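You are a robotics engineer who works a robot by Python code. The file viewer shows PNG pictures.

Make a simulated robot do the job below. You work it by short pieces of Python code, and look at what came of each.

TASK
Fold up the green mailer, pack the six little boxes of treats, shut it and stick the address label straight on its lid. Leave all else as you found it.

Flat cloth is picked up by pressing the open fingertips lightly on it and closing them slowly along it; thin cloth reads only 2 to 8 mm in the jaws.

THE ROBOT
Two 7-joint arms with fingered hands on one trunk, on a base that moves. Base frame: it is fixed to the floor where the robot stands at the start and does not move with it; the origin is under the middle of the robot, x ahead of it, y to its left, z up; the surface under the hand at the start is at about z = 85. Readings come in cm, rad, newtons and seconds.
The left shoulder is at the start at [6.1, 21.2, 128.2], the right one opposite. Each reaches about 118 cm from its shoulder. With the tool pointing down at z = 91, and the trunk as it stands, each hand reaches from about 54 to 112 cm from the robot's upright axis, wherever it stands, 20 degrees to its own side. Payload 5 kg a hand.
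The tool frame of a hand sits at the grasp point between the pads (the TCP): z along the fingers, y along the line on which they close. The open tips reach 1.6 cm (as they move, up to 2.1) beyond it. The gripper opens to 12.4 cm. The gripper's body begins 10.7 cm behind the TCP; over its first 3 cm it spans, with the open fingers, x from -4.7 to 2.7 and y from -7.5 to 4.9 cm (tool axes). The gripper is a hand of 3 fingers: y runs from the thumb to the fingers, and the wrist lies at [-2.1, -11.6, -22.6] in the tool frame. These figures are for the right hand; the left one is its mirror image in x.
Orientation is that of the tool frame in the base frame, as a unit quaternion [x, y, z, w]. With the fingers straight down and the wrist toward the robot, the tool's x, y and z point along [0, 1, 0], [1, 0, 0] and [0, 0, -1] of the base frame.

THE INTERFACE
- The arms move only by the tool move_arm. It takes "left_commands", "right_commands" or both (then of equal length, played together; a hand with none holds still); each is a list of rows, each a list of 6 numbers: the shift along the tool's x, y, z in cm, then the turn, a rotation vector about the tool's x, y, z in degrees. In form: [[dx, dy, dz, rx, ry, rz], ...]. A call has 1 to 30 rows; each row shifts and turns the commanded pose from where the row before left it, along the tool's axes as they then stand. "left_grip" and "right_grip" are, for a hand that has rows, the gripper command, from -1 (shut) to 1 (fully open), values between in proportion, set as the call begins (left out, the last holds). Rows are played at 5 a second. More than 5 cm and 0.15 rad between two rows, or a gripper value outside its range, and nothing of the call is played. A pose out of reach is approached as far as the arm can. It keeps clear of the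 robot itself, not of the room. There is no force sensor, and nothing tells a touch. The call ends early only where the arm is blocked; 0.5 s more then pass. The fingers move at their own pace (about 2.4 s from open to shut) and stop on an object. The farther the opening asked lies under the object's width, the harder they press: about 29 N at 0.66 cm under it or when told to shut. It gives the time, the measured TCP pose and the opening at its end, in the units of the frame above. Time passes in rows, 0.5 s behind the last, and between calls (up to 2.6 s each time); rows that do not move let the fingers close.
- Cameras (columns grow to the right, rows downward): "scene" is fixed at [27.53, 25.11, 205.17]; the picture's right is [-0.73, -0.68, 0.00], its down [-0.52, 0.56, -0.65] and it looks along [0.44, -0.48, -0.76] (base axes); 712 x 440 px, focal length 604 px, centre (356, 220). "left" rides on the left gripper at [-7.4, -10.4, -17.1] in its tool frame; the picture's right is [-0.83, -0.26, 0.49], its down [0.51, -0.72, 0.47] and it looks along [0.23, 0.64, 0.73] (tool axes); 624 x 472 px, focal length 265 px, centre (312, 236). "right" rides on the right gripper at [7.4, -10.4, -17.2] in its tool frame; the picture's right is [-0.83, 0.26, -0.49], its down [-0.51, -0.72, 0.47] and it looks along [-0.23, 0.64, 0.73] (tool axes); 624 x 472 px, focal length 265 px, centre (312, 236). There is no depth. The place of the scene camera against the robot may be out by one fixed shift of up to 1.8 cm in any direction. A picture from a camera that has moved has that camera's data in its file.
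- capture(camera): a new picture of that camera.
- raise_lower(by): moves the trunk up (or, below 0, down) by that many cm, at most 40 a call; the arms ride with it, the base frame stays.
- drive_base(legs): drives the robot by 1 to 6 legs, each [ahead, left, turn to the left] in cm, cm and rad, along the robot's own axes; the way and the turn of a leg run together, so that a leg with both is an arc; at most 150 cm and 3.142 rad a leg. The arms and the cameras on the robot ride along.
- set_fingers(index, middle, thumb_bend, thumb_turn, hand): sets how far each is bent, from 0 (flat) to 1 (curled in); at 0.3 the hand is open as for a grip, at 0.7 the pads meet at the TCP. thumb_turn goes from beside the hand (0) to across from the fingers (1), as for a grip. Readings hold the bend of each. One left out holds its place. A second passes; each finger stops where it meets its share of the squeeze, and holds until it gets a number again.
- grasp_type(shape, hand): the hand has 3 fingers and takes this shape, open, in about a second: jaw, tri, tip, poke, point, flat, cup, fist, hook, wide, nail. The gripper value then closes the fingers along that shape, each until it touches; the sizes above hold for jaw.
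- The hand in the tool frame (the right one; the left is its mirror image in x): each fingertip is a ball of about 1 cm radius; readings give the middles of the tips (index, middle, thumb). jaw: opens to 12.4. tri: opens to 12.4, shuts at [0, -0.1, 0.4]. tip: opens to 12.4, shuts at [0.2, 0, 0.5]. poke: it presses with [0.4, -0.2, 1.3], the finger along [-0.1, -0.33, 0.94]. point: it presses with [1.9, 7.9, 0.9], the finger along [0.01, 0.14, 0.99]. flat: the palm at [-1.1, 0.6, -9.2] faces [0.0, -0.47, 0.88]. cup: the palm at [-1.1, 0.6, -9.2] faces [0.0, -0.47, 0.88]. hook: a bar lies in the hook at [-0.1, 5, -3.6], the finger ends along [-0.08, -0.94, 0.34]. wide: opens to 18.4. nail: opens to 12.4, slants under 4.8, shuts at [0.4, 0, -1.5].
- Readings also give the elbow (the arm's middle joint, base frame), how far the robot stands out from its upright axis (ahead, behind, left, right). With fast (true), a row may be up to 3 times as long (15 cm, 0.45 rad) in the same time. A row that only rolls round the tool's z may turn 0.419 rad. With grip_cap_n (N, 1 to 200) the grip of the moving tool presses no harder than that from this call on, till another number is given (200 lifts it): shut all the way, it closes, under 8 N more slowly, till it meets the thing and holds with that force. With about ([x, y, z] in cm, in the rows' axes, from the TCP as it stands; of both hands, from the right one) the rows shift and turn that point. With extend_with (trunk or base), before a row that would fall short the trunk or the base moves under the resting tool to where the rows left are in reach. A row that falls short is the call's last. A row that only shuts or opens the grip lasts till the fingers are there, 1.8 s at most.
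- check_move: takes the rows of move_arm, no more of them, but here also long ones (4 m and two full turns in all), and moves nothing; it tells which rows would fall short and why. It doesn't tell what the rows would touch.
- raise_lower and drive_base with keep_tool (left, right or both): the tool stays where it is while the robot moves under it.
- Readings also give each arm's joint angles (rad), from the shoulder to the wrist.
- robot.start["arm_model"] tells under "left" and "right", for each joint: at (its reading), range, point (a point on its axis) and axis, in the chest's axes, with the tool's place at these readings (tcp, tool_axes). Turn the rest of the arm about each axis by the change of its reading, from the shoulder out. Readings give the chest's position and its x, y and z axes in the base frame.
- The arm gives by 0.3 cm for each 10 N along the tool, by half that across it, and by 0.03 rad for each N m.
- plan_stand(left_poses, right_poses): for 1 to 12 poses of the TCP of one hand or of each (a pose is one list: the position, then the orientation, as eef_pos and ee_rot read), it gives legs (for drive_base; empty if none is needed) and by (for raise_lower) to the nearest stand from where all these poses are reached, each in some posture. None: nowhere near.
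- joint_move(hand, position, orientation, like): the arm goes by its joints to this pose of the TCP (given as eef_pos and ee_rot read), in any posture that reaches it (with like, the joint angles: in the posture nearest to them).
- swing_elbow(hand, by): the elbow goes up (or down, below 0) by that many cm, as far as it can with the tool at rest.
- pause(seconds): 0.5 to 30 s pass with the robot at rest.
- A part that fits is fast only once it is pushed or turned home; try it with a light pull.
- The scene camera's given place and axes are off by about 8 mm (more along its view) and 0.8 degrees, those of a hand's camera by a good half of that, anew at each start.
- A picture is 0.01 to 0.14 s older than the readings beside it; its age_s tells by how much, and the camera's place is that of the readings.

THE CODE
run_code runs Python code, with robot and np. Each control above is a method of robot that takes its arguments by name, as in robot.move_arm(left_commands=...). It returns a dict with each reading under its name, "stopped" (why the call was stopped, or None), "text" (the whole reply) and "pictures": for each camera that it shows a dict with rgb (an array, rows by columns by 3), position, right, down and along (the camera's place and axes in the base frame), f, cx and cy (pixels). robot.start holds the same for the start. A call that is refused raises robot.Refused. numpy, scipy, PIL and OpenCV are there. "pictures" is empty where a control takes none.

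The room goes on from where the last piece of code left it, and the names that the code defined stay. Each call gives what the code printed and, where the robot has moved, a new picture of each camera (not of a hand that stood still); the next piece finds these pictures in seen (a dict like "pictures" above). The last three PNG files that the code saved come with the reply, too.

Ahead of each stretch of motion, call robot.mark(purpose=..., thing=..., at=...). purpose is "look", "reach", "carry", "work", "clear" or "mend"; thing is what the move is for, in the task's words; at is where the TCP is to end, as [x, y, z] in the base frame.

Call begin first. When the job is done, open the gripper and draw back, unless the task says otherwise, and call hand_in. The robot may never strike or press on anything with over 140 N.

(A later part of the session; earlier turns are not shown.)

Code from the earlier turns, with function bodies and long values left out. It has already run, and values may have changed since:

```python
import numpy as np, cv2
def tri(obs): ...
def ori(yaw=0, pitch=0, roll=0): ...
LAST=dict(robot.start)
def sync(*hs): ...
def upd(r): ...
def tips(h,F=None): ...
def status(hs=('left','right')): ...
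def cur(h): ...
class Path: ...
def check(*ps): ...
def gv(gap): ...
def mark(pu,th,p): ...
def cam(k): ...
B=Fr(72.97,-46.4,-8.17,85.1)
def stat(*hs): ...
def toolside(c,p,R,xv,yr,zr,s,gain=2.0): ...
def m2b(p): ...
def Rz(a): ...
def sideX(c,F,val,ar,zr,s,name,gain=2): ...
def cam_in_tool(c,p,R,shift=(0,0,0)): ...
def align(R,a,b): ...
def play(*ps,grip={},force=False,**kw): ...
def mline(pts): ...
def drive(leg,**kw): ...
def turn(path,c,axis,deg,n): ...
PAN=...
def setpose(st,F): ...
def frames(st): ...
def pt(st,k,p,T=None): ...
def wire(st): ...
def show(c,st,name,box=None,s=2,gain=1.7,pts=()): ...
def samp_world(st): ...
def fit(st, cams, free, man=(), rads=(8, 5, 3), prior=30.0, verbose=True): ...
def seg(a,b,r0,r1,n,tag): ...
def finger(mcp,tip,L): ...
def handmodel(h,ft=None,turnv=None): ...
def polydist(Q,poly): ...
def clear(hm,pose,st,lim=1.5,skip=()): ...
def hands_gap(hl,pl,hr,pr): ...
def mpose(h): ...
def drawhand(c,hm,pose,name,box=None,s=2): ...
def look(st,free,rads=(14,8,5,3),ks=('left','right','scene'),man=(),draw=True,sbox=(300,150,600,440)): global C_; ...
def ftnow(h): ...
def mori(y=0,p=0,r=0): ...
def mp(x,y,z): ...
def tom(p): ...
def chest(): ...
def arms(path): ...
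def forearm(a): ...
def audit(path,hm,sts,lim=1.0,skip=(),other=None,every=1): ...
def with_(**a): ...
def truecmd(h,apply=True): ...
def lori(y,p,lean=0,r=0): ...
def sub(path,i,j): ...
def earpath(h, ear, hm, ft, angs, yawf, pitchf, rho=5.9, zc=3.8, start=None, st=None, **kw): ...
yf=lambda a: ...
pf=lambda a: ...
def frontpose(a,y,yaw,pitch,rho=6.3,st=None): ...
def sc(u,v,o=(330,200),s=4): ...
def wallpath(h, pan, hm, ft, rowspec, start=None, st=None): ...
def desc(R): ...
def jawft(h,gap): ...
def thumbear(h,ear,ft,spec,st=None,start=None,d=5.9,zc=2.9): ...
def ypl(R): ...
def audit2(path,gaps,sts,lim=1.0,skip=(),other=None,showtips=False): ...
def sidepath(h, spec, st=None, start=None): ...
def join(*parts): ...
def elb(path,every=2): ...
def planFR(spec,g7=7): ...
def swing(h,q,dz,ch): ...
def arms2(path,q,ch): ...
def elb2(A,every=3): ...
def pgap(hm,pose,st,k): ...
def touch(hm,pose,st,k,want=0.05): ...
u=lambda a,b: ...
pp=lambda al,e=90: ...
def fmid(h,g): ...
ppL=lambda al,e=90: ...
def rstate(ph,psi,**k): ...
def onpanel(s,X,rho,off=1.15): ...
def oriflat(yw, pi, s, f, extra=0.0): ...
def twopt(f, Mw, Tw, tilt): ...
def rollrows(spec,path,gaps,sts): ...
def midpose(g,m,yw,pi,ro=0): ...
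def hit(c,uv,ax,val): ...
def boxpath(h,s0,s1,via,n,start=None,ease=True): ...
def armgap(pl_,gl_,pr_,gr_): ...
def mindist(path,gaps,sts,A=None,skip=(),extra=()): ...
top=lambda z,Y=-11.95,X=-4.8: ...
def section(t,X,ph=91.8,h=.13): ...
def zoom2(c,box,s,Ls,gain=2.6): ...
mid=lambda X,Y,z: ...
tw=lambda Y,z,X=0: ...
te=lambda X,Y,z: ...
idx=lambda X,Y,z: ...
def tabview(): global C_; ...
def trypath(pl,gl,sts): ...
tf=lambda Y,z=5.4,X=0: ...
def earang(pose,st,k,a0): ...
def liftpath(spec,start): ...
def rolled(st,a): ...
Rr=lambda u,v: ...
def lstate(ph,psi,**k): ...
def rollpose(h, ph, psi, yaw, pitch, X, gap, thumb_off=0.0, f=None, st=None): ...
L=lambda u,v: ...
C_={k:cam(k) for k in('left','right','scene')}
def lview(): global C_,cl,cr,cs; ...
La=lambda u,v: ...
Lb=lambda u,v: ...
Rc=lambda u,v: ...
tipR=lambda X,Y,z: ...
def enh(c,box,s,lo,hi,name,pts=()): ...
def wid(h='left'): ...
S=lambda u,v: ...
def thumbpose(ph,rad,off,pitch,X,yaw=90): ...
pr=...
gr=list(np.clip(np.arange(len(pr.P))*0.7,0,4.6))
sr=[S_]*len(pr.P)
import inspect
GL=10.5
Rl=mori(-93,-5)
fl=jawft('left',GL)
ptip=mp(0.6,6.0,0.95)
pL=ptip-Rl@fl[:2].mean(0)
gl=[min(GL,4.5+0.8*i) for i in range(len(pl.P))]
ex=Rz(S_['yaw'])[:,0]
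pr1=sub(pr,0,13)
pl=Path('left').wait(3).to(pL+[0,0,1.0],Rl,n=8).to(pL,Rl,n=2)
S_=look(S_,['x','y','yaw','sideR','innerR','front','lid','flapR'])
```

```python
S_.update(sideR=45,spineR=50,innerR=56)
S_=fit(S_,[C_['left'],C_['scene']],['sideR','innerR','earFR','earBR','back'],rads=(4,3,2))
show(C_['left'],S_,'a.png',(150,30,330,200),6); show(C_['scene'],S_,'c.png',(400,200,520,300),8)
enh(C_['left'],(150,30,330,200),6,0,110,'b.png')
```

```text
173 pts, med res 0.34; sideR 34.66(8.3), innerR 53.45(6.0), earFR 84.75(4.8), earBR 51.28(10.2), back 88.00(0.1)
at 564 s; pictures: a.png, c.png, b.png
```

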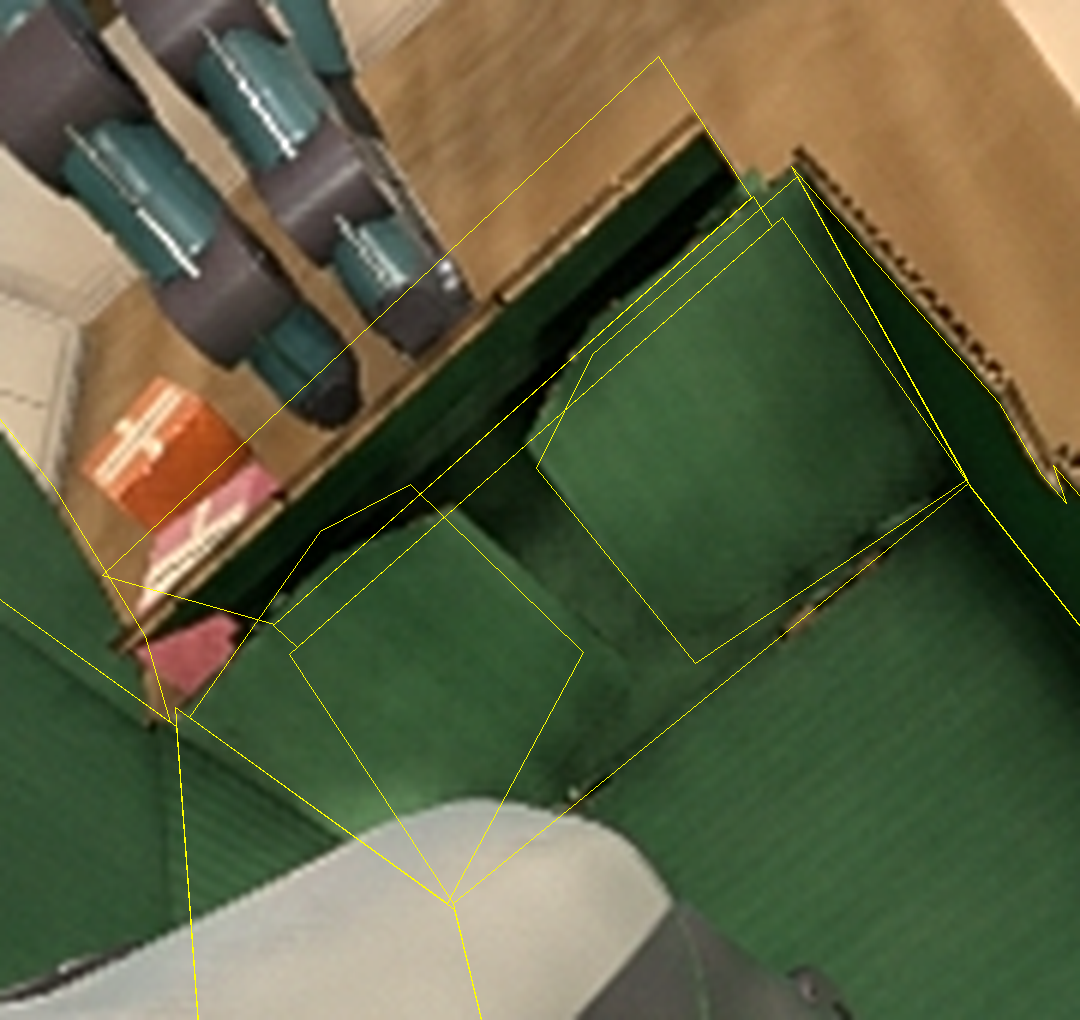

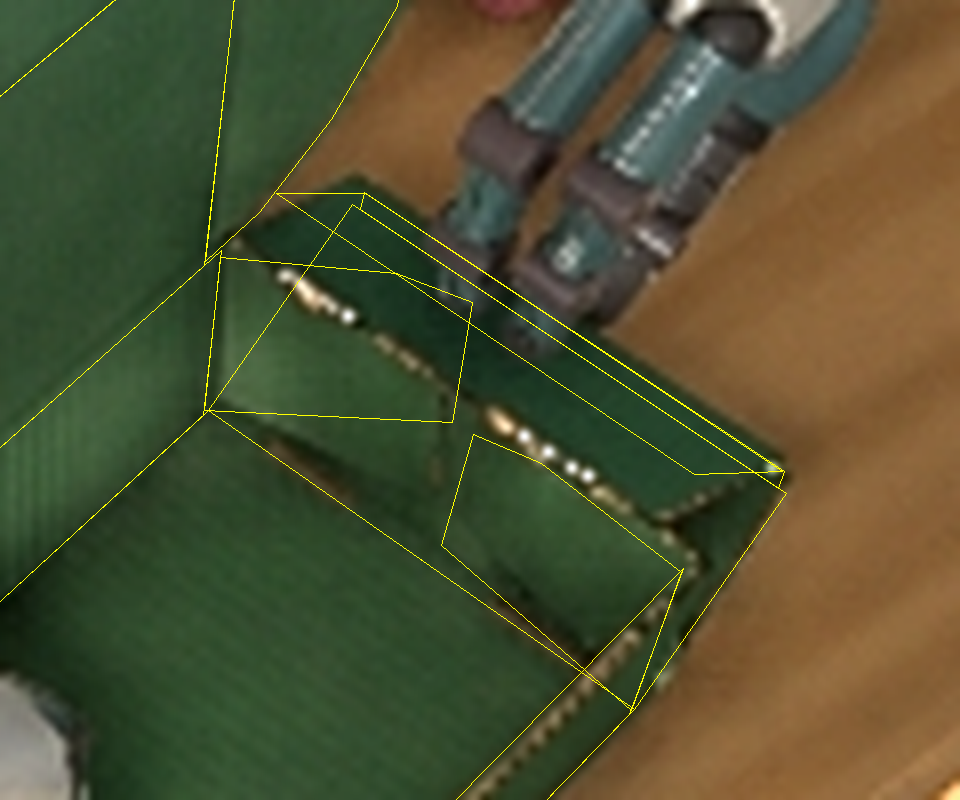

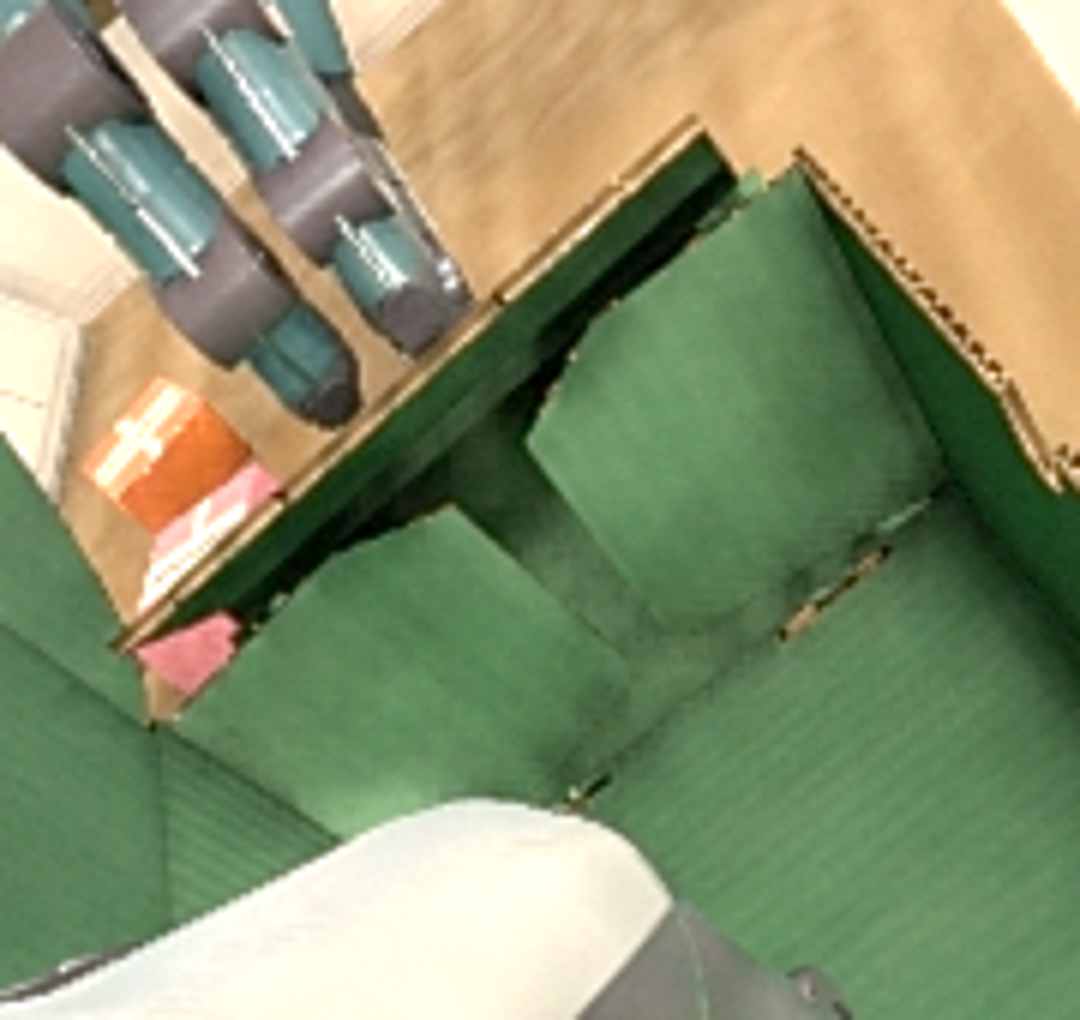

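```python
S_.update(sideR=45,spineR=50,innerR=56,earFR=80,earBR=78,back=88)
pr2=sub(pr,13,20)
mark('work','right side wall of the green mailer',pr2.P[-1][0])
r=play(pr2)
stat()
S_.update(sideR=87,spineR=54,innerR=54,earFR=88,earBR=88)
C_={k:cam(k) for k in('left','right','scene')}
show(C_['left'],S_,'a.png',(150,30,330,200),6); show(C_['scene'],S_,'c.png',(400,200,520,300),8)
enh(C_['left'],(150,30,330,200),6,0,110,'b.png')
```

```text
left tcp [-5.63 15.49  2.12] dev [0.1  0.04 0.2 ] rot dev [-1.05 -0.53 -0.34] gap 10.65 [0.36, 0.36, 0.35, 0.98]
   tips [[-5.9, 9.35, 1.19], [-3.52, 9.39, 1.3], [-6.16, 21.86, 2.24]] elbow [-39.  52.  24.] q [ 1.11  0.55 -0.99  1.47  1.38 -1.24 -0.83]
right tcp [-2.8  -7.53  8.19] dev [ 0.03 -0.11 -0.06] rot dev [-0.34 -0.09  0.03] gap 4.7 [0.55, 0.55, 0.54, 1.0]
   tips [[-4.12, -4.38, 8.0], [-1.79, -4.0, 8.09], [-2.32, -10.83, 7.54]] elbow [-40. -33.  21.] q [ 1.02  0.47 -0.52  1.28  1.46 -1.64 -1.28]
at 566 s; pictures: scene, right, a.png, c.png, b.png
```

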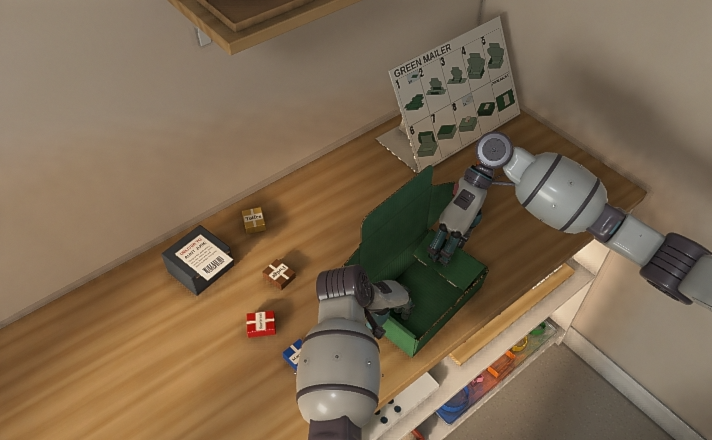

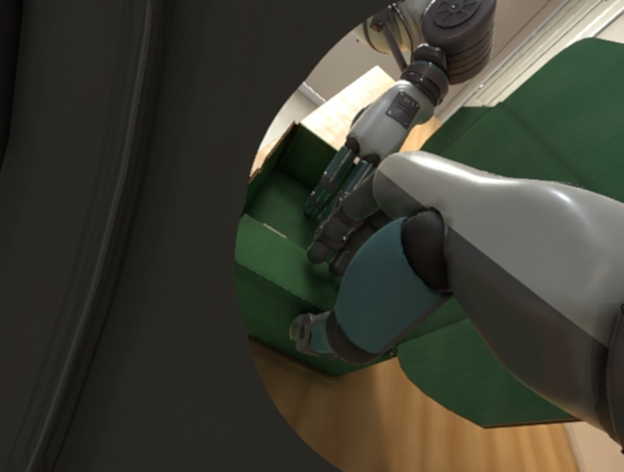

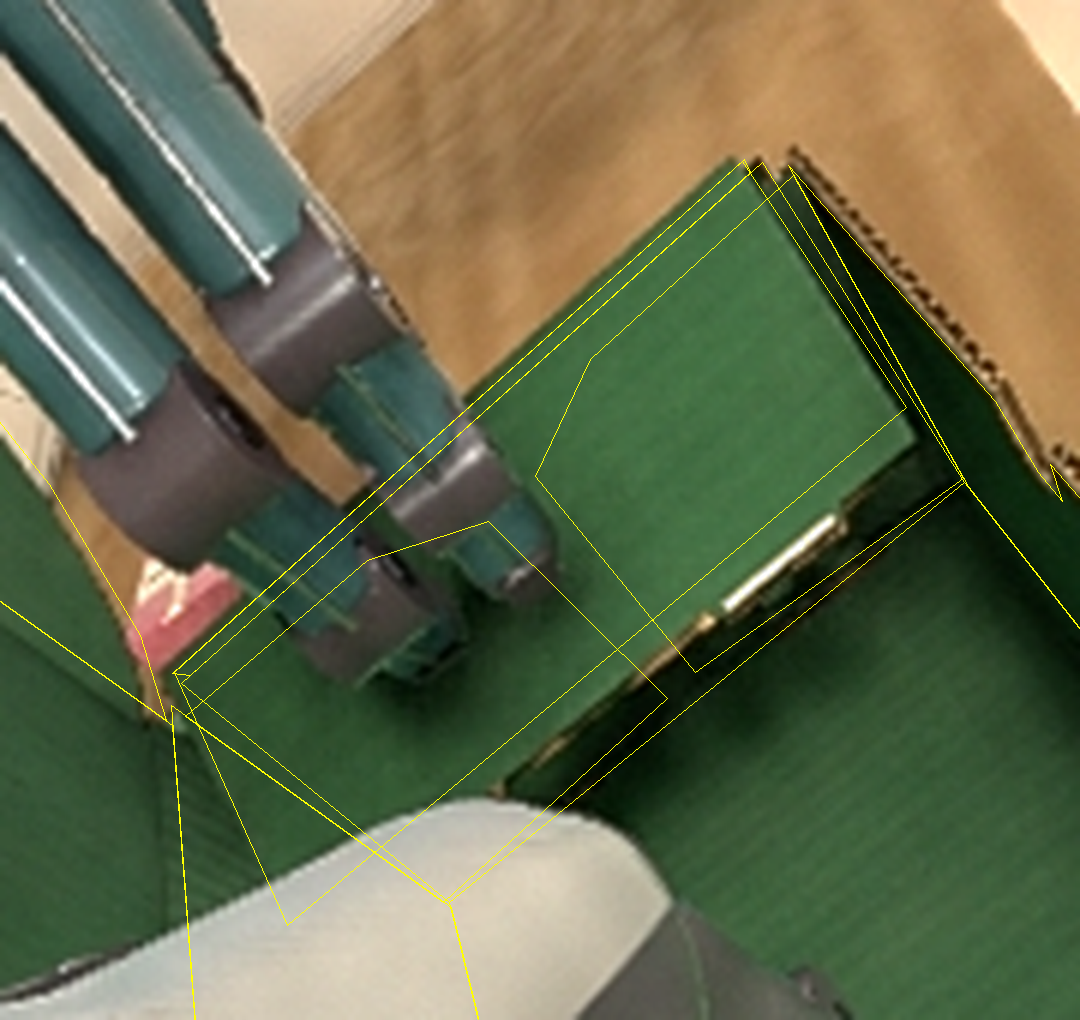

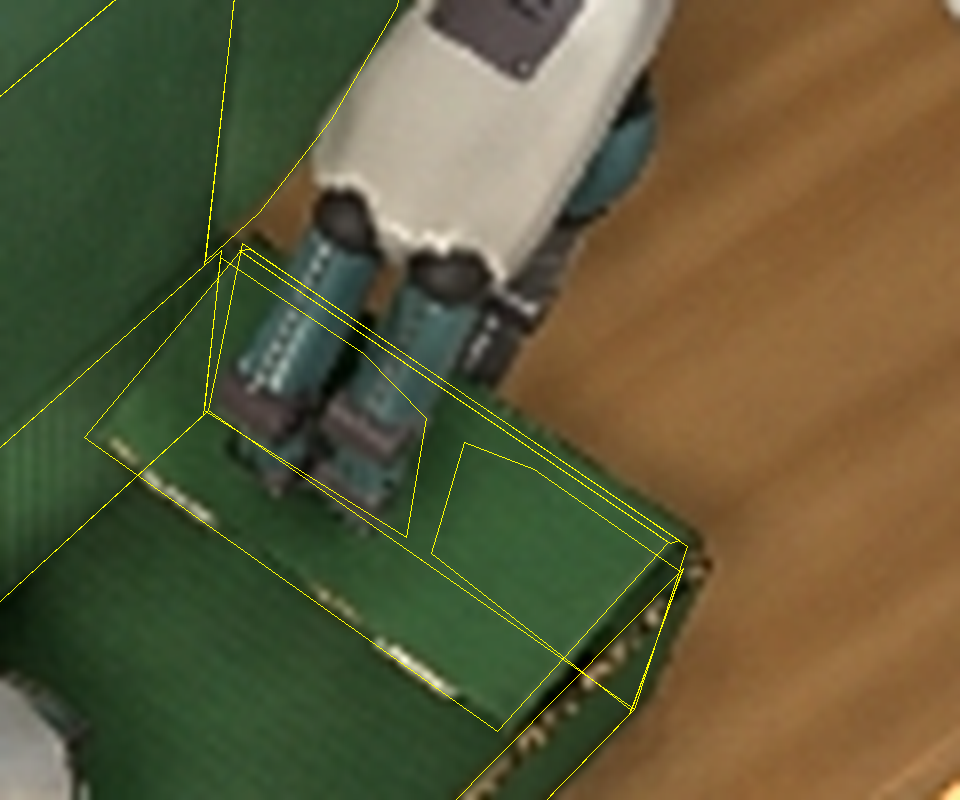

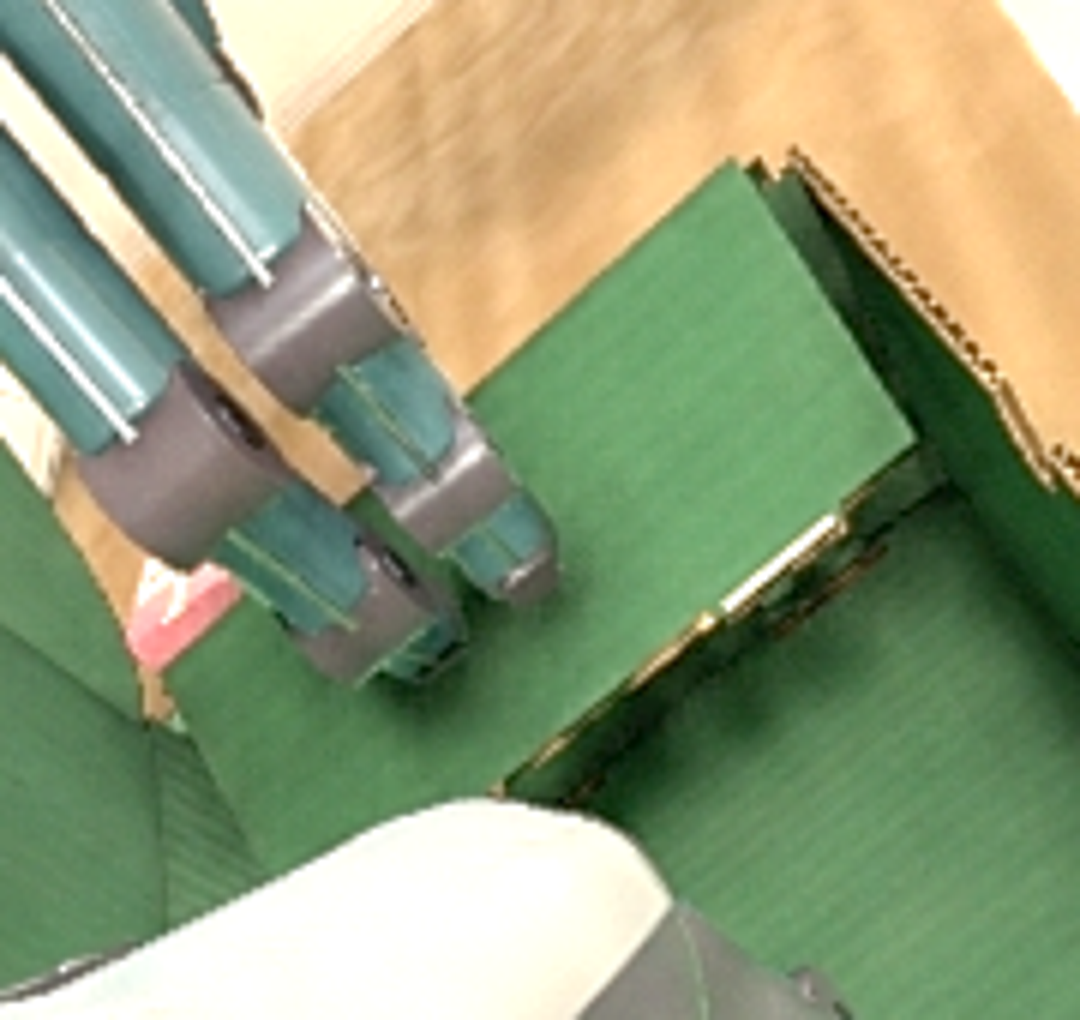

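```python
ey=Rz(S_['yaw'])[:,1]
pr3=sub(pr,20,24)
mark('work','right inner wall of the green mailer',pr3.P[-1][0]-1.9*ey)
r=play(pr3)
pr4=Path('right').by(-1.9*ey+[0,0,-0.3],n=5).wait(1)
r=play(pr4,grip={'right':gv(0.4)})
stat(); print(wid('right'),tom(tips('right')).round(2))
S_.update(sideR=90,spineR=90,innerR=90,earFR=89,earBR=89)
C_={k:cam(k) for k in('left','right','scene')}
show(C_['left'],S_,'a.png',(150,30,330,200),6); show(C_['scene'],S_,'c.png',(400,200,520,300),8)
enh(C_['left'],(150,30,330,200),6,0,110,'b.png')
```

```text
left tcp [-5.57 15.42  2.16] dev [ 0.16 -0.03  0.24] rot dev [-1.16 -0.55 -0.23] gap 10.81 [0.36, 0.35, 0.35, 0.98]
   tips [[-5.83, 9.27, 1.24], [-3.46, 9.03, 1.2], [-6.11, 21.79, 2.26]] elbow [-40.  52.  24.] q [ 1.11  0.55 -0.99  1.47  1.38 -1.24 -0.83]
right tcp [-2.39 -9.15  3.48] dev [ 0.1  -0.12 -0.02] rot dev [-0.06 -0.36  0.21] gap 2.97 [0.63, 0.63, 0.6, 1.0]
   tips [[-3.55, -7.26, 3.11], [-1.29, -6.72, 3.05], [-2.04, -11.34, 3.28]] elbow [-40. -32.  21.] q [ 1.02  0.47 -0.58  1.24  1.36 -1.62 -1.35]
(4.36, 2.97, [0.63, 0.63, 0.6, 1.0]) [[ -0.32 -10.79   3.11]
 [  1.99 -10.56   3.05]
 [  0.61 -15.03   3.28]]
at 569 s; pictures: scene, right, a.png, c.png, b.png
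```

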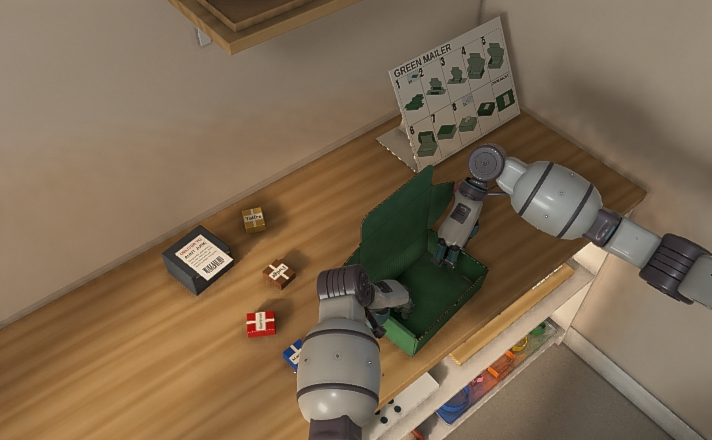

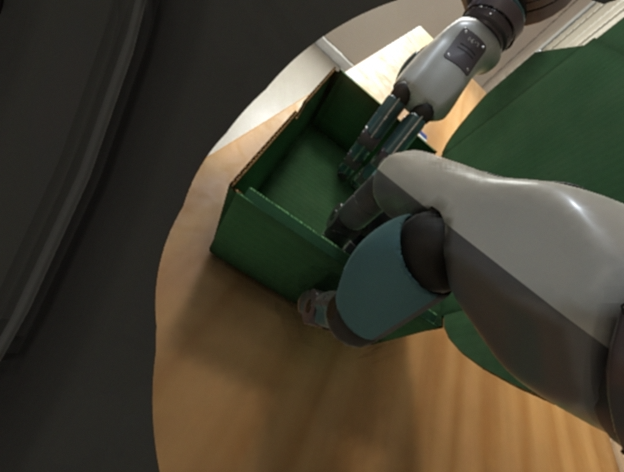

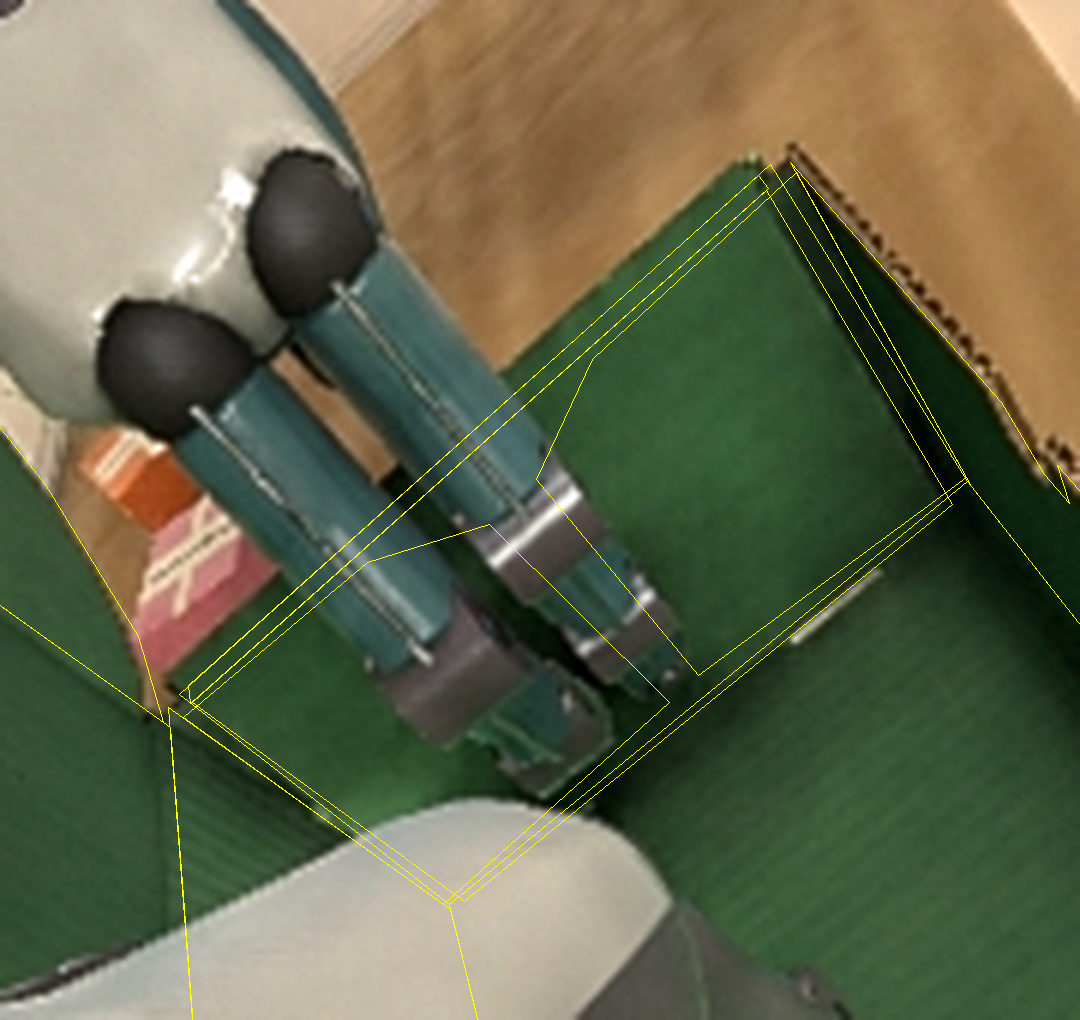

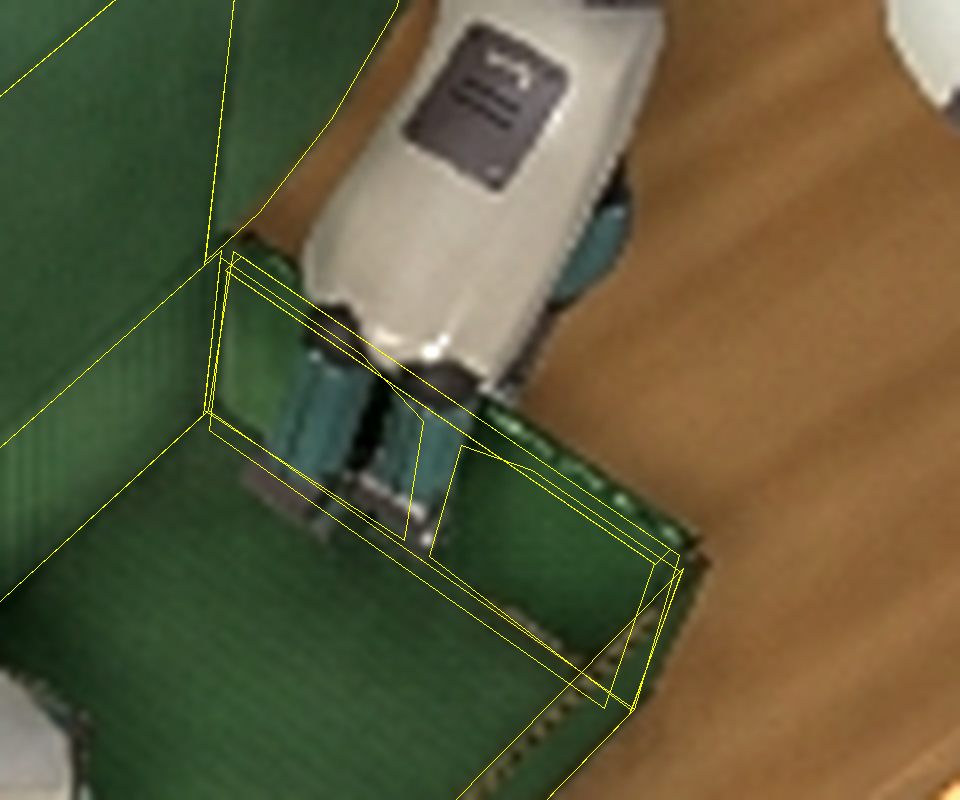

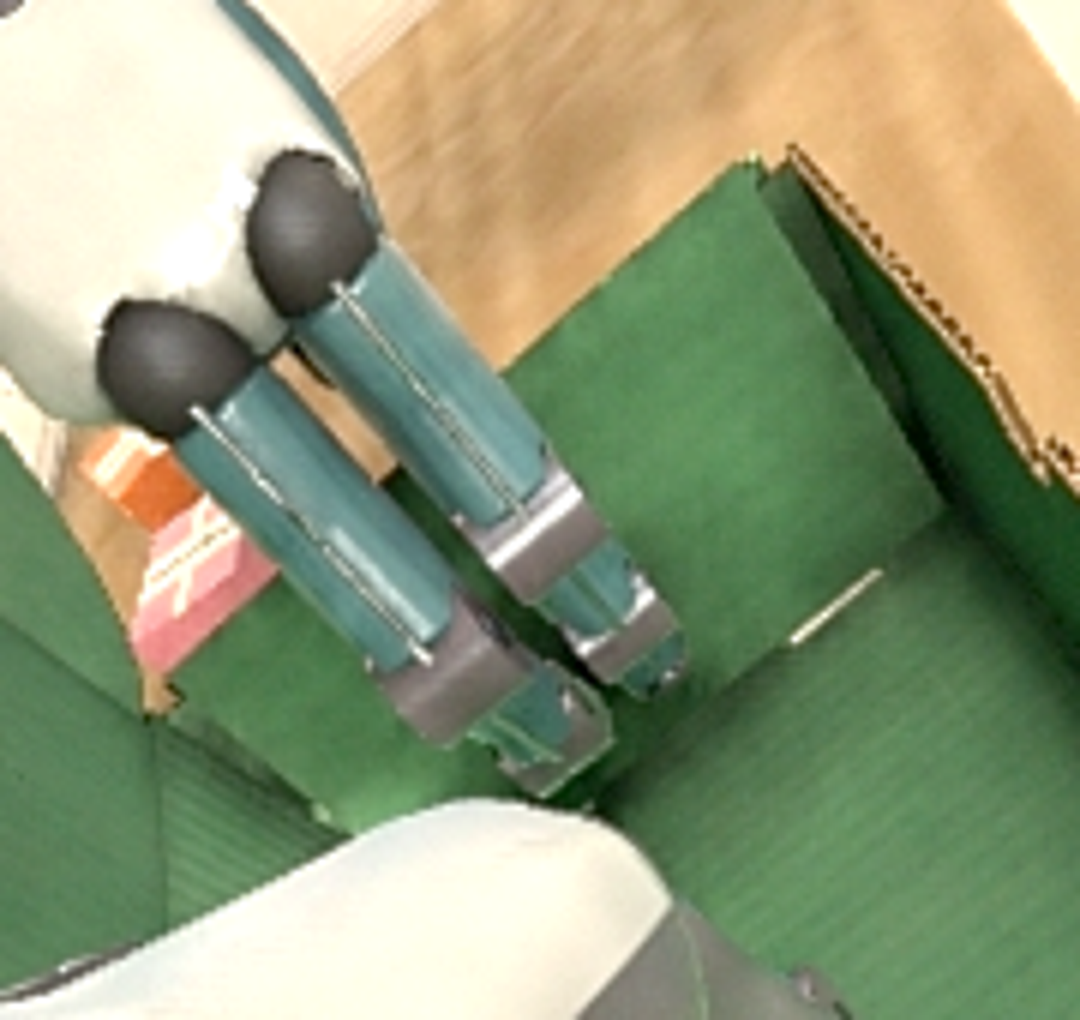

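```python
r=upd(robot.set_fingers(index=.72,middle=.72,thumb_bend=.69,hand='right'))
print(wid('right'),tom(tips('right')).round(2))
r=play(Path('right').wait(2),grip={'right':gv(0.35)})
stat(); print(wid('right'),tom(tips('right')).round(2))
C_={k:cam(k) for k in('left','right','scene')}
enh(C_['right'],(190,140,400,340),5,0,110,'a.png'); show(C_['scene'],S_,'c.png',(400,200,520,300),8)
enh(C_['left'],(150,30,330,200),6,0,110,'b.png')
```

```text
(2.37, 1.28, [0.72, 0.73, 0.7, 1.0]) [[ -0.21 -12.69   3.1 ]
 [  1.81 -12.65   3.39]
 [  0.97 -15.04   2.67]]
left tcp [-5.68 15.25  2.27] dev [ 0.04 -0.2   0.35] rot dev [-1.05 -0.53 -0.23] gap 10.43 [0.36, 0.39, 0.35, 0.98]
   tips [[-5.95, 9.11, 1.34], [-3.77, 9.77, 1.47], [-6.23, 21.62, 2.39]] elbow [-40.  52.  24.] q [ 1.11  0.55 -0.99  1.47  1.38 -1.24 -0.83]
right tcp [-2.43 -9.13  3.42] dev [ 0.07 -0.1  -0.08] rot dev [-0.06 -0.36  0.21] gap 0.47 [0.7, 0.7, 0.69, 1.0]
   tips [[-3.47, -8.28, 3.06], [-1.02, -7.81, 3.14], [-2.08, -10.54, 3.05]] elbow [-41. -32.  21.] q [ 1.02  0.47 -0.58  1.24  1.36 -1.62 -1.35]
(2.49, 0.47, [0.7, 0.7, 0.69, 1.0]) [[ -0.39 -11.81   3.06]
 [  2.11 -11.68   3.14]
 [  0.68 -14.24   3.05]]
at 572 s; pictures: scene, right, a.png, c.png, b.png
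```

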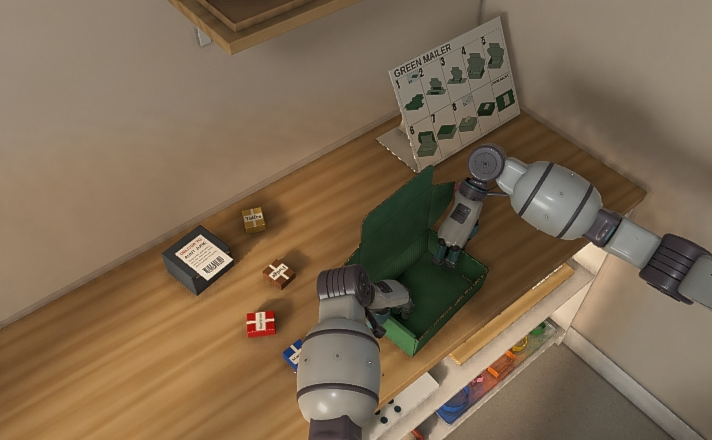

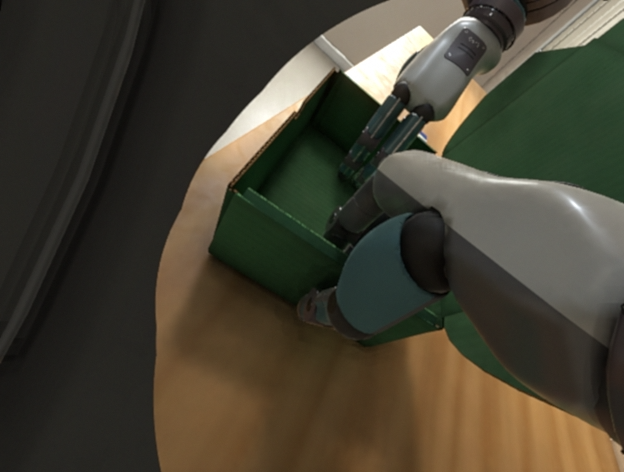

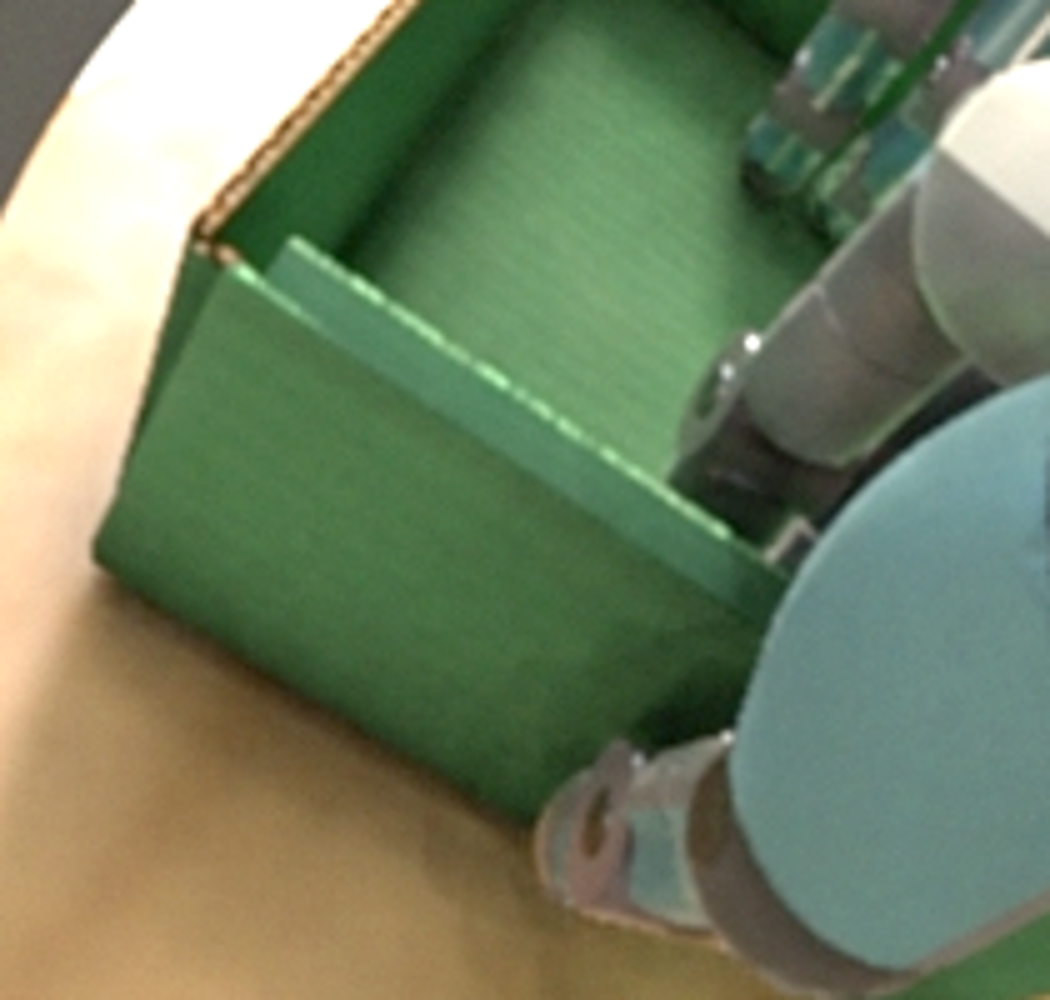

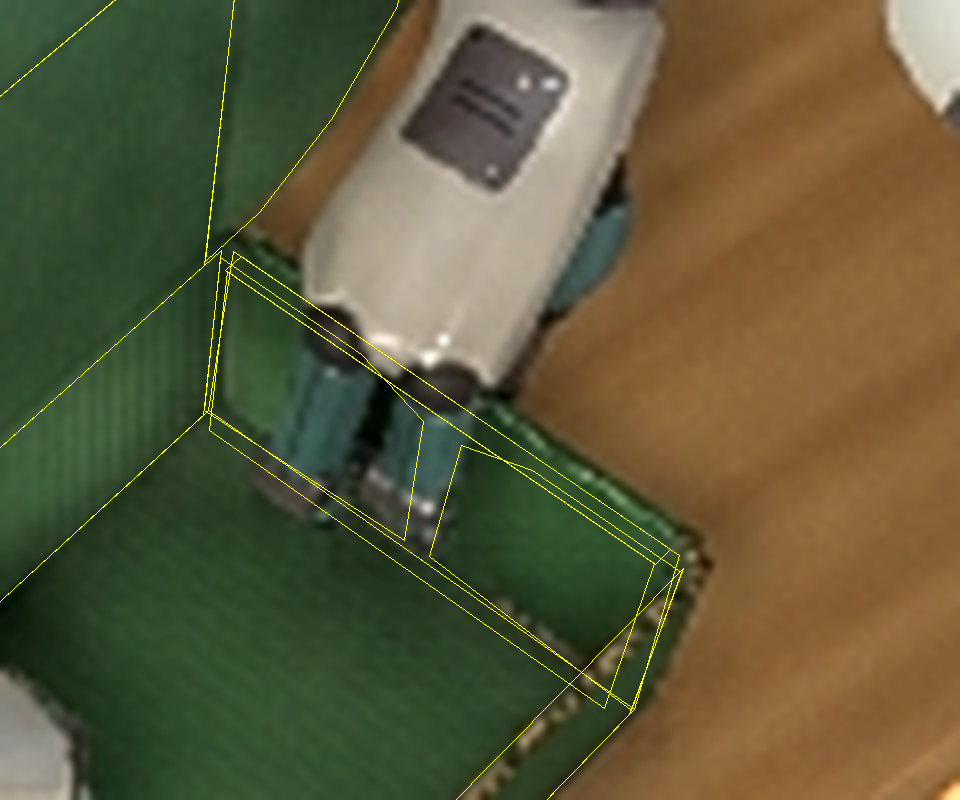

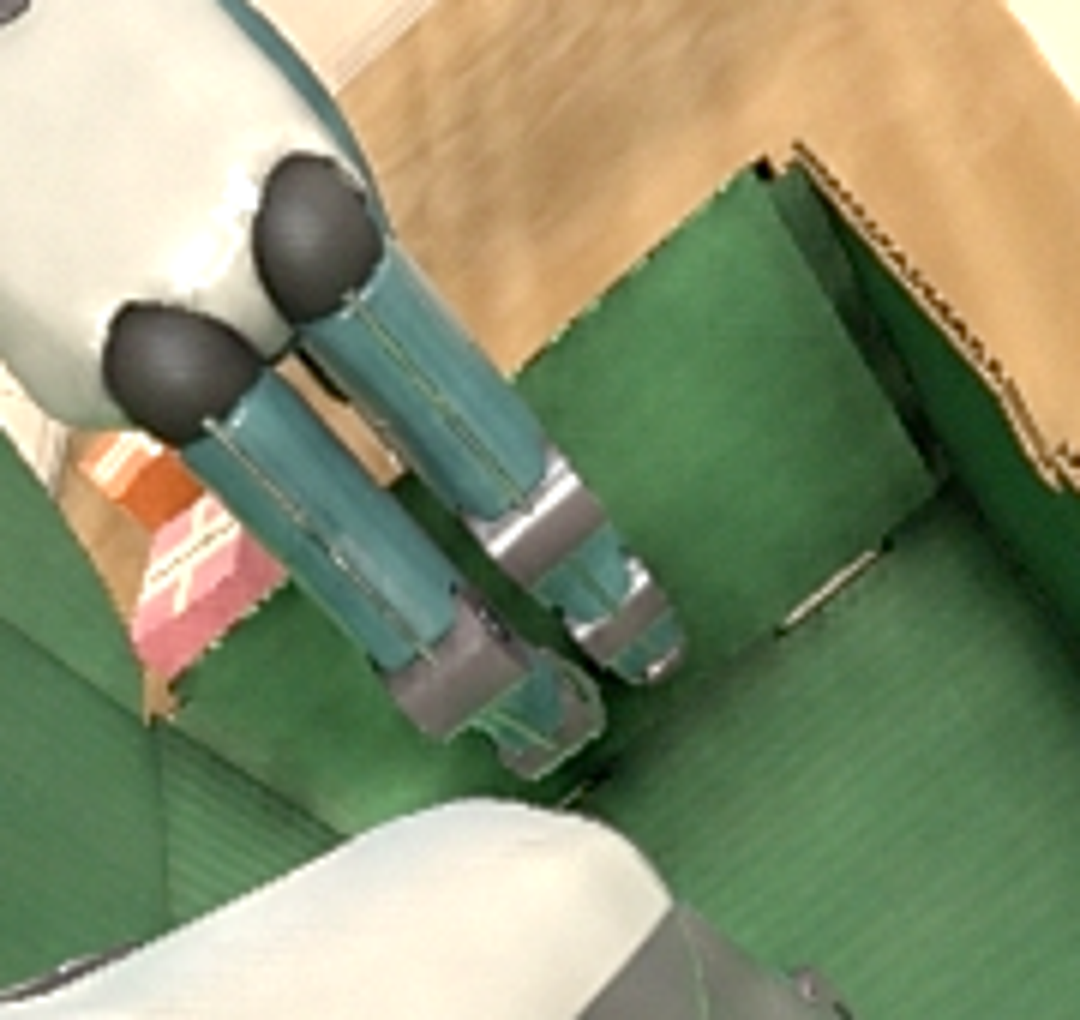

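```python
def tB(obs):
    r=tri(obs); return r
print(tB([(C_['right'],249,188),(C_['left'],275.3,57.5)]))
print('fingertips',LAST['left_fingertips'],LAST['right_fingertips'])
```

```text
(array([ 60.87, -55.05,  93.26]), [array([-0., -0.]), array([-0.,  0.])])
fingertips [[-0.75, 6.15, 0.51], [1.47, 5.65, 0.43], [-0.04, -6.39, 0.32]] [[0.87, 1.03, 0.35], [-1.63, 1.03, 0.29], [-0.07, -1.45, 0.37]]
at 572 s; pictures: none, as the robot has not moved
```

```python
print(tom(B.l([60.87,-55.05,93.26])))
sP=dict(S_,sideR=87,spineR=65,innerR=118)
fSL=np.array([[-.75,.56,.63],[1.6,.6,.55],[0,-0.5,.4]])
def lpress(X,Y,z,y=-90,p=12,lean=18):
    R=lori(y,p,lean); return mp(X,Y,z)-R@fSL[0],R
for (y,p,lean) in ((-90,12,18),(-90,20,18),(-80,20,15),(-70,20,10)):
    p1,R1=lpress(-5.7,-12.75,10.2,y,p,lean); p2,_=lpress(-5.7,-12.75,8.2,y,p,lean)
    p0,R0=cur('left')
    pl=Path('left').to(p1,R1,via=[p0+[0,0,7.5],mp(-1.5,5,13.5),mp(-4.5,-6,13)],v=3.2).to(p2,R1,n=3)
    gl=[max(0,10.5-0.9*i) for i in range(len(pl.P))]
    print(y,p,lean); trypath(pl,gl,[sP]); print(armgap(pl,gl,Path('right'),[0.5])[-5:])
```

```text
[ -7.87 -12.79   8.16]
-90 12 18
n 13 margin 0.73 min|q6| 0.93 q [ 1.1  0.3 -1.   1.7  1.  -0.9 -0.6] el [-38.  42.  20.] step 3.0 2.5 d [-0.3  2.9  1.5  0.1  2.1  5.2  5.1  4.7  3.9  2.1  1.5  0.6 -0.1 -0.7]
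[(0.7, 'middle2', 'palm'), (1.8, 'middle2', 'palm'), (1.9, 'middle2', 'palm'), (2.0, 'middle1', 'palm'), (2.2, 'middle1', 'palm')]
-90 20 18
n 13 margin 0.75 min|q6| 0.82 q [ 1.   0.3 -1.   1.7  1.1 -0.8 -0.7] el [-40.  43.  18.] step 3.0 3.0 d [-0.3  2.9  1.5 -0.2  2.   5.   5.2  4.9  4.1  2.4  1.4  0.7 -0.1 -0.7]
[(0.6, 'middle3', 'palm'), (1.7, 'middle2', 'palm'), (1.8, 'middle2', 'palm'), (1.9, 'middle1', 'palm'), (2.1, 'middle1', 'palm')]
-80 20 15
n 13 margin 0.76 min|q6| 0.78 q [ 0.9  0.4 -1.   1.7  0.9 -0.8 -0.4] el [-42.  44.  16.] step 3.0 3.3 d [-0.3  3.   1.6 -0.2  1.9  5.   5.3  4.8  4.1  2.4  1.4  0.7 -0.1 -0.7]
[(0.1, 'middle3', 'palm'), (1.1, 'middle2', 'palm'), (1.2, 'middle1', 'palm'), (1.4, 'middle1', 'palm'), (1.6, 'middle1', 'palm')]
-70 20 10
n 13 margin 0.72 min|q6| 0.79 q [ 0.9  0.3 -0.9  1.8  0.7 -0.8 -0.2] el [-43.  43.  15.] step 3.0 3.6 d [-0.3  3.   1.6 -0.2  1.9  5.   4.9  4.4  3.7  2.5  1.4  0.7 -0.1 -0.7]
[(-0.4, 'middle2', 'palm'), (0.4, 'middle1', 'palm'), (0.6, 'middle1', 'palm'), (0.7, 'middle1', 'palm'), (0.8, 'middle1', 'palm')]
at 572 s; pictures: none, as the robot has not moved
```

```python
p1,R1=lpress(-5.7,-12.8,10.2); p2,_=lpress(-5.7,-12.8,8.25)
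p0,R0=cur('left')
pl=Path('left').to(p1,R1,via=[p0+[0,0,6],p0+[0,0,9.5]-1.5*ey,mp(-2.5,4,13.5),mp(-5.8,-6,13)],v=3.2).to(p2,R1,n=3).wait(1)
gl=[max(0,10.5-0.9*i) for i in range(len(pl.P))]
trypath(pl,gl,[sP]); ag=armgap(pl,gl,Path('right'),[0.5]); print(ag[-7:])
assert min(a[0] for a in ag)>1.0 and mindist(pl,gl,[sP])[1:-5].min()>0.6
mark('work','top of the right inner wall of the green mailer',p2)
r=play(pl,grip={'left':-1})
stat(); print(wid('right'),tom(tips('right')).round(2),tom(tips('left')).round(2))
C_={k:cam(k) for k in('left','right','scene')}
enh(C_['right'],(190,140,400,340),5,0,110,'a.png'); show(C_['scene'],S_,'c.png',(400,200,520,300),8)
enh(C_['left'],(150,100,450,400),4,0,110,'b.png')
```

```text
n 14 margin 0.73 min|q6| 0.93 q [ 1.1  0.3 -1.   1.7  1.  -0.9 -0.6] el [-38.  42.  20.] step 3.1 2.5 d [-0.3  2.9  2.1  0.8  2.2  5.   4.9  4.4  3.9  2.2  1.5  0.7 -0.1 -0.7
 -0.7]
[(0.1, 'middleT', 'index1'), (1.0, 'middleT', 'palm'), (1.8, 'middle2', 'palm'), (2.0, 'middle2', 'palm'), (2.0, 'middle1', 'palm'), (2.2, 'middle1', 'palm'), (2.2, 'middle1', 'palm')]
Traceback (most recent call last):
  File "code248", line 6, in <module>
    assert min(a[0] for a in ag)>1.0 and mindist(pl,gl,[sP])[1:-5].min()>0.6
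           ^^^^^^^^^^^^^^^^^^^^^^^^^^^^^^^^^^^^^^^^^^^^^^^^^^^^^^^^^^^^^^^^^
AssertionError
at 572 s; pictures: none, as the robot has not moved
```

```python
pl=Path('left').to(p1,R1,via=[p0+[0,0,6],p0+[0,0,9.5]-1.5*ey,mp(-3.8,4,13.3),mp(-7.2,-5,12.6),mp(-7.0,-10.5,11.8)],v=3.2).to(p2,R1,n=3).wait(1)
gl=[max(0,10.5-0.9*i) for i in range(len(pl.P))]
trypath(pl,gl,[sP]); ag=armgap(pl,gl,Path('right'),[0.5]); print(ag[-8:])
assert min(a[0] for a in ag)>1.0 and mindist(pl,gl,[sP])[1:-5].min()>0.6
mark('work','top of the right inner wall of the green mailer',p2)
r=play(pl,grip={'left':-1})
stat(); print(wid('right'),tom(tips('right')).round(2),tom(tips('left')).round(2))
C_={k:cam(k) for k in('left','right','scene')}
enh(C_['right'],(190,140,400,340),5,0,110,'a.png'); show(C_['scene'],S_,'c.png',(400,200,520,300),8)
enh(C_['left'],(150,100,450,400),4,0,110,'b.png')
```

```text
n 14 margin 0.73 min|q6| 0.93 q [ 1.1  0.3 -1.   1.7  1.  -0.9 -0.5] el [-38.  42.  20.] step 3.2 2.5 d [-0.3  2.9  2.   0.6  2.1  4.4  4.   3.6  3.2  2.1  1.5  0.7 -0.1 -0.7
 -0.7]
[(1.4, 'middle3', 'index1'), (1.3, 'middleT', 'index1'), (1.9, 'middleT', 'palm'), (1.8, 'middle2', 'palm'), (2.0, 'middle2', 'palm'), (2.0, 'middle1', 'palm'), (2.2, 'middle1', 'palm'), (2.2, 'middle1', 'palm')]
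Traceback (most recent call last):
  File "code249", line 4, in <module>
    assert min(a[0] for a in ag)>1.0 and mindist(pl,gl,[sP])[1:-5].min()>0.6
           ^^^^^^^^^^^^^^^^^^^^^^^^^^^^^^^^^^^^^^^^^^^^^^^^^^^^^^^^^^^^^^^^^
AssertionError
at 572 s; pictures: none, as the robot has not moved
```

```python
pl=Path('left').to(p1,R1,via=[p0+[0,0,6],p0+[0,0,10.3]-1.0*ey,mp(-3.8,4,13.6),mp(-7.2,-5,12.6),mp(-7.0,-10.5,11.8)],v=3.2).to(p2,R1,n=3).wait(1)
gl=[max(0,10.5-0.9*i) for i in range(len(pl.P))]
trypath(pl,gl,[sP]); ag=armgap(pl,gl,Path('right'),[0.5]); print(ag[-8:])
assert min(a[0] for a in ag)>1.0 and mindist(pl,gl,[sP])[1:-5].min()>0.6
mark('work','top of the right inner wall of the green mailer',p2)
r=play(pl,grip={'left':-1})
stat(); print(wid('right'),tom(tips('right')).round(2),tom(tips('left')).round(2))
C_={k:cam(k) for k in('left','right','scene')}
enh(C_['right'],(190,140,400,340),5,0,110,'a.png'); show(C_['scene'],S_,'c.png',(400,200,520,300),8)
enh(C_['left'],(150,100,450,400),4,0,110,'b.png')
```

```text
n 14 margin 0.73 min|q6| 0.93 q [ 1.1  0.3 -1.   1.7  1.  -0.9 -0.5] el [-38.  42.  20.] step 3.2 2.5 d [-0.3  3.   2.2  0.9  2.3  4.6  4.1  3.7  3.2  2.1  1.5  0.7 -0.1 -0.7
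 -0.7]
[(1.5, 'middle3', 'index1'), (1.3, 'middleT', 'index1'), (1.9, 'middleT', 'palm'), (1.8, 'middle2', 'palm'), (2.0, 'middle2', 'palm'), (2.0, 'middle1', 'palm'), (2.2, 'middle1', 'palm'), (2.2, 'middle1', 'palm')]
left tcp [-8.26 -9.39  9.  ] dev [-0.12 -0.15  0.04] rot dev [-0.31 -0.26 -0.28] gap 1.57 [0.63, 0.69, 0.62, 1.0]
   tips [[-8.76, -11.35, 8.57], [-6.66, -10.38, 9.23], [-8.33, -7.04, 8.13]] elbow [-38.  42.  19.] q [ 1.05  0.33 -1.03  1.67  0.98 -0.93 -0.56]
right tcp [-2.52 -9.19  3.43] dev [-0.03 -0.16 -0.07] rot dev [-0.06 -0.36  0.21] gap 0.33 [0.7, 0.69, 0.7, 1.0]
   tips [[-3.46, -8.37, 2.92], [-1.3, -7.74, 3.08], [-2.07, -10.61, 3.06]] elbow [-40. -32.  21.] q [ 1.02  0.47 -0.58  1.24  1.36 -1.62 -1.35]
(2.58, 0.33, [0.7, 0.69, 0.7, 1.0]) [[ -0.39 -11.89   2.92]
 [  1.84 -11.58   3.08]
 [  0.68 -14.31   3.06]] [[ -6.05 -14.13   8.57]
 [ -3.83 -13.45   9.23]
 [ -5.03  -9.91   8.13]]
at 576 s; pictures: scene, left, a.png, c.png, b.png
```

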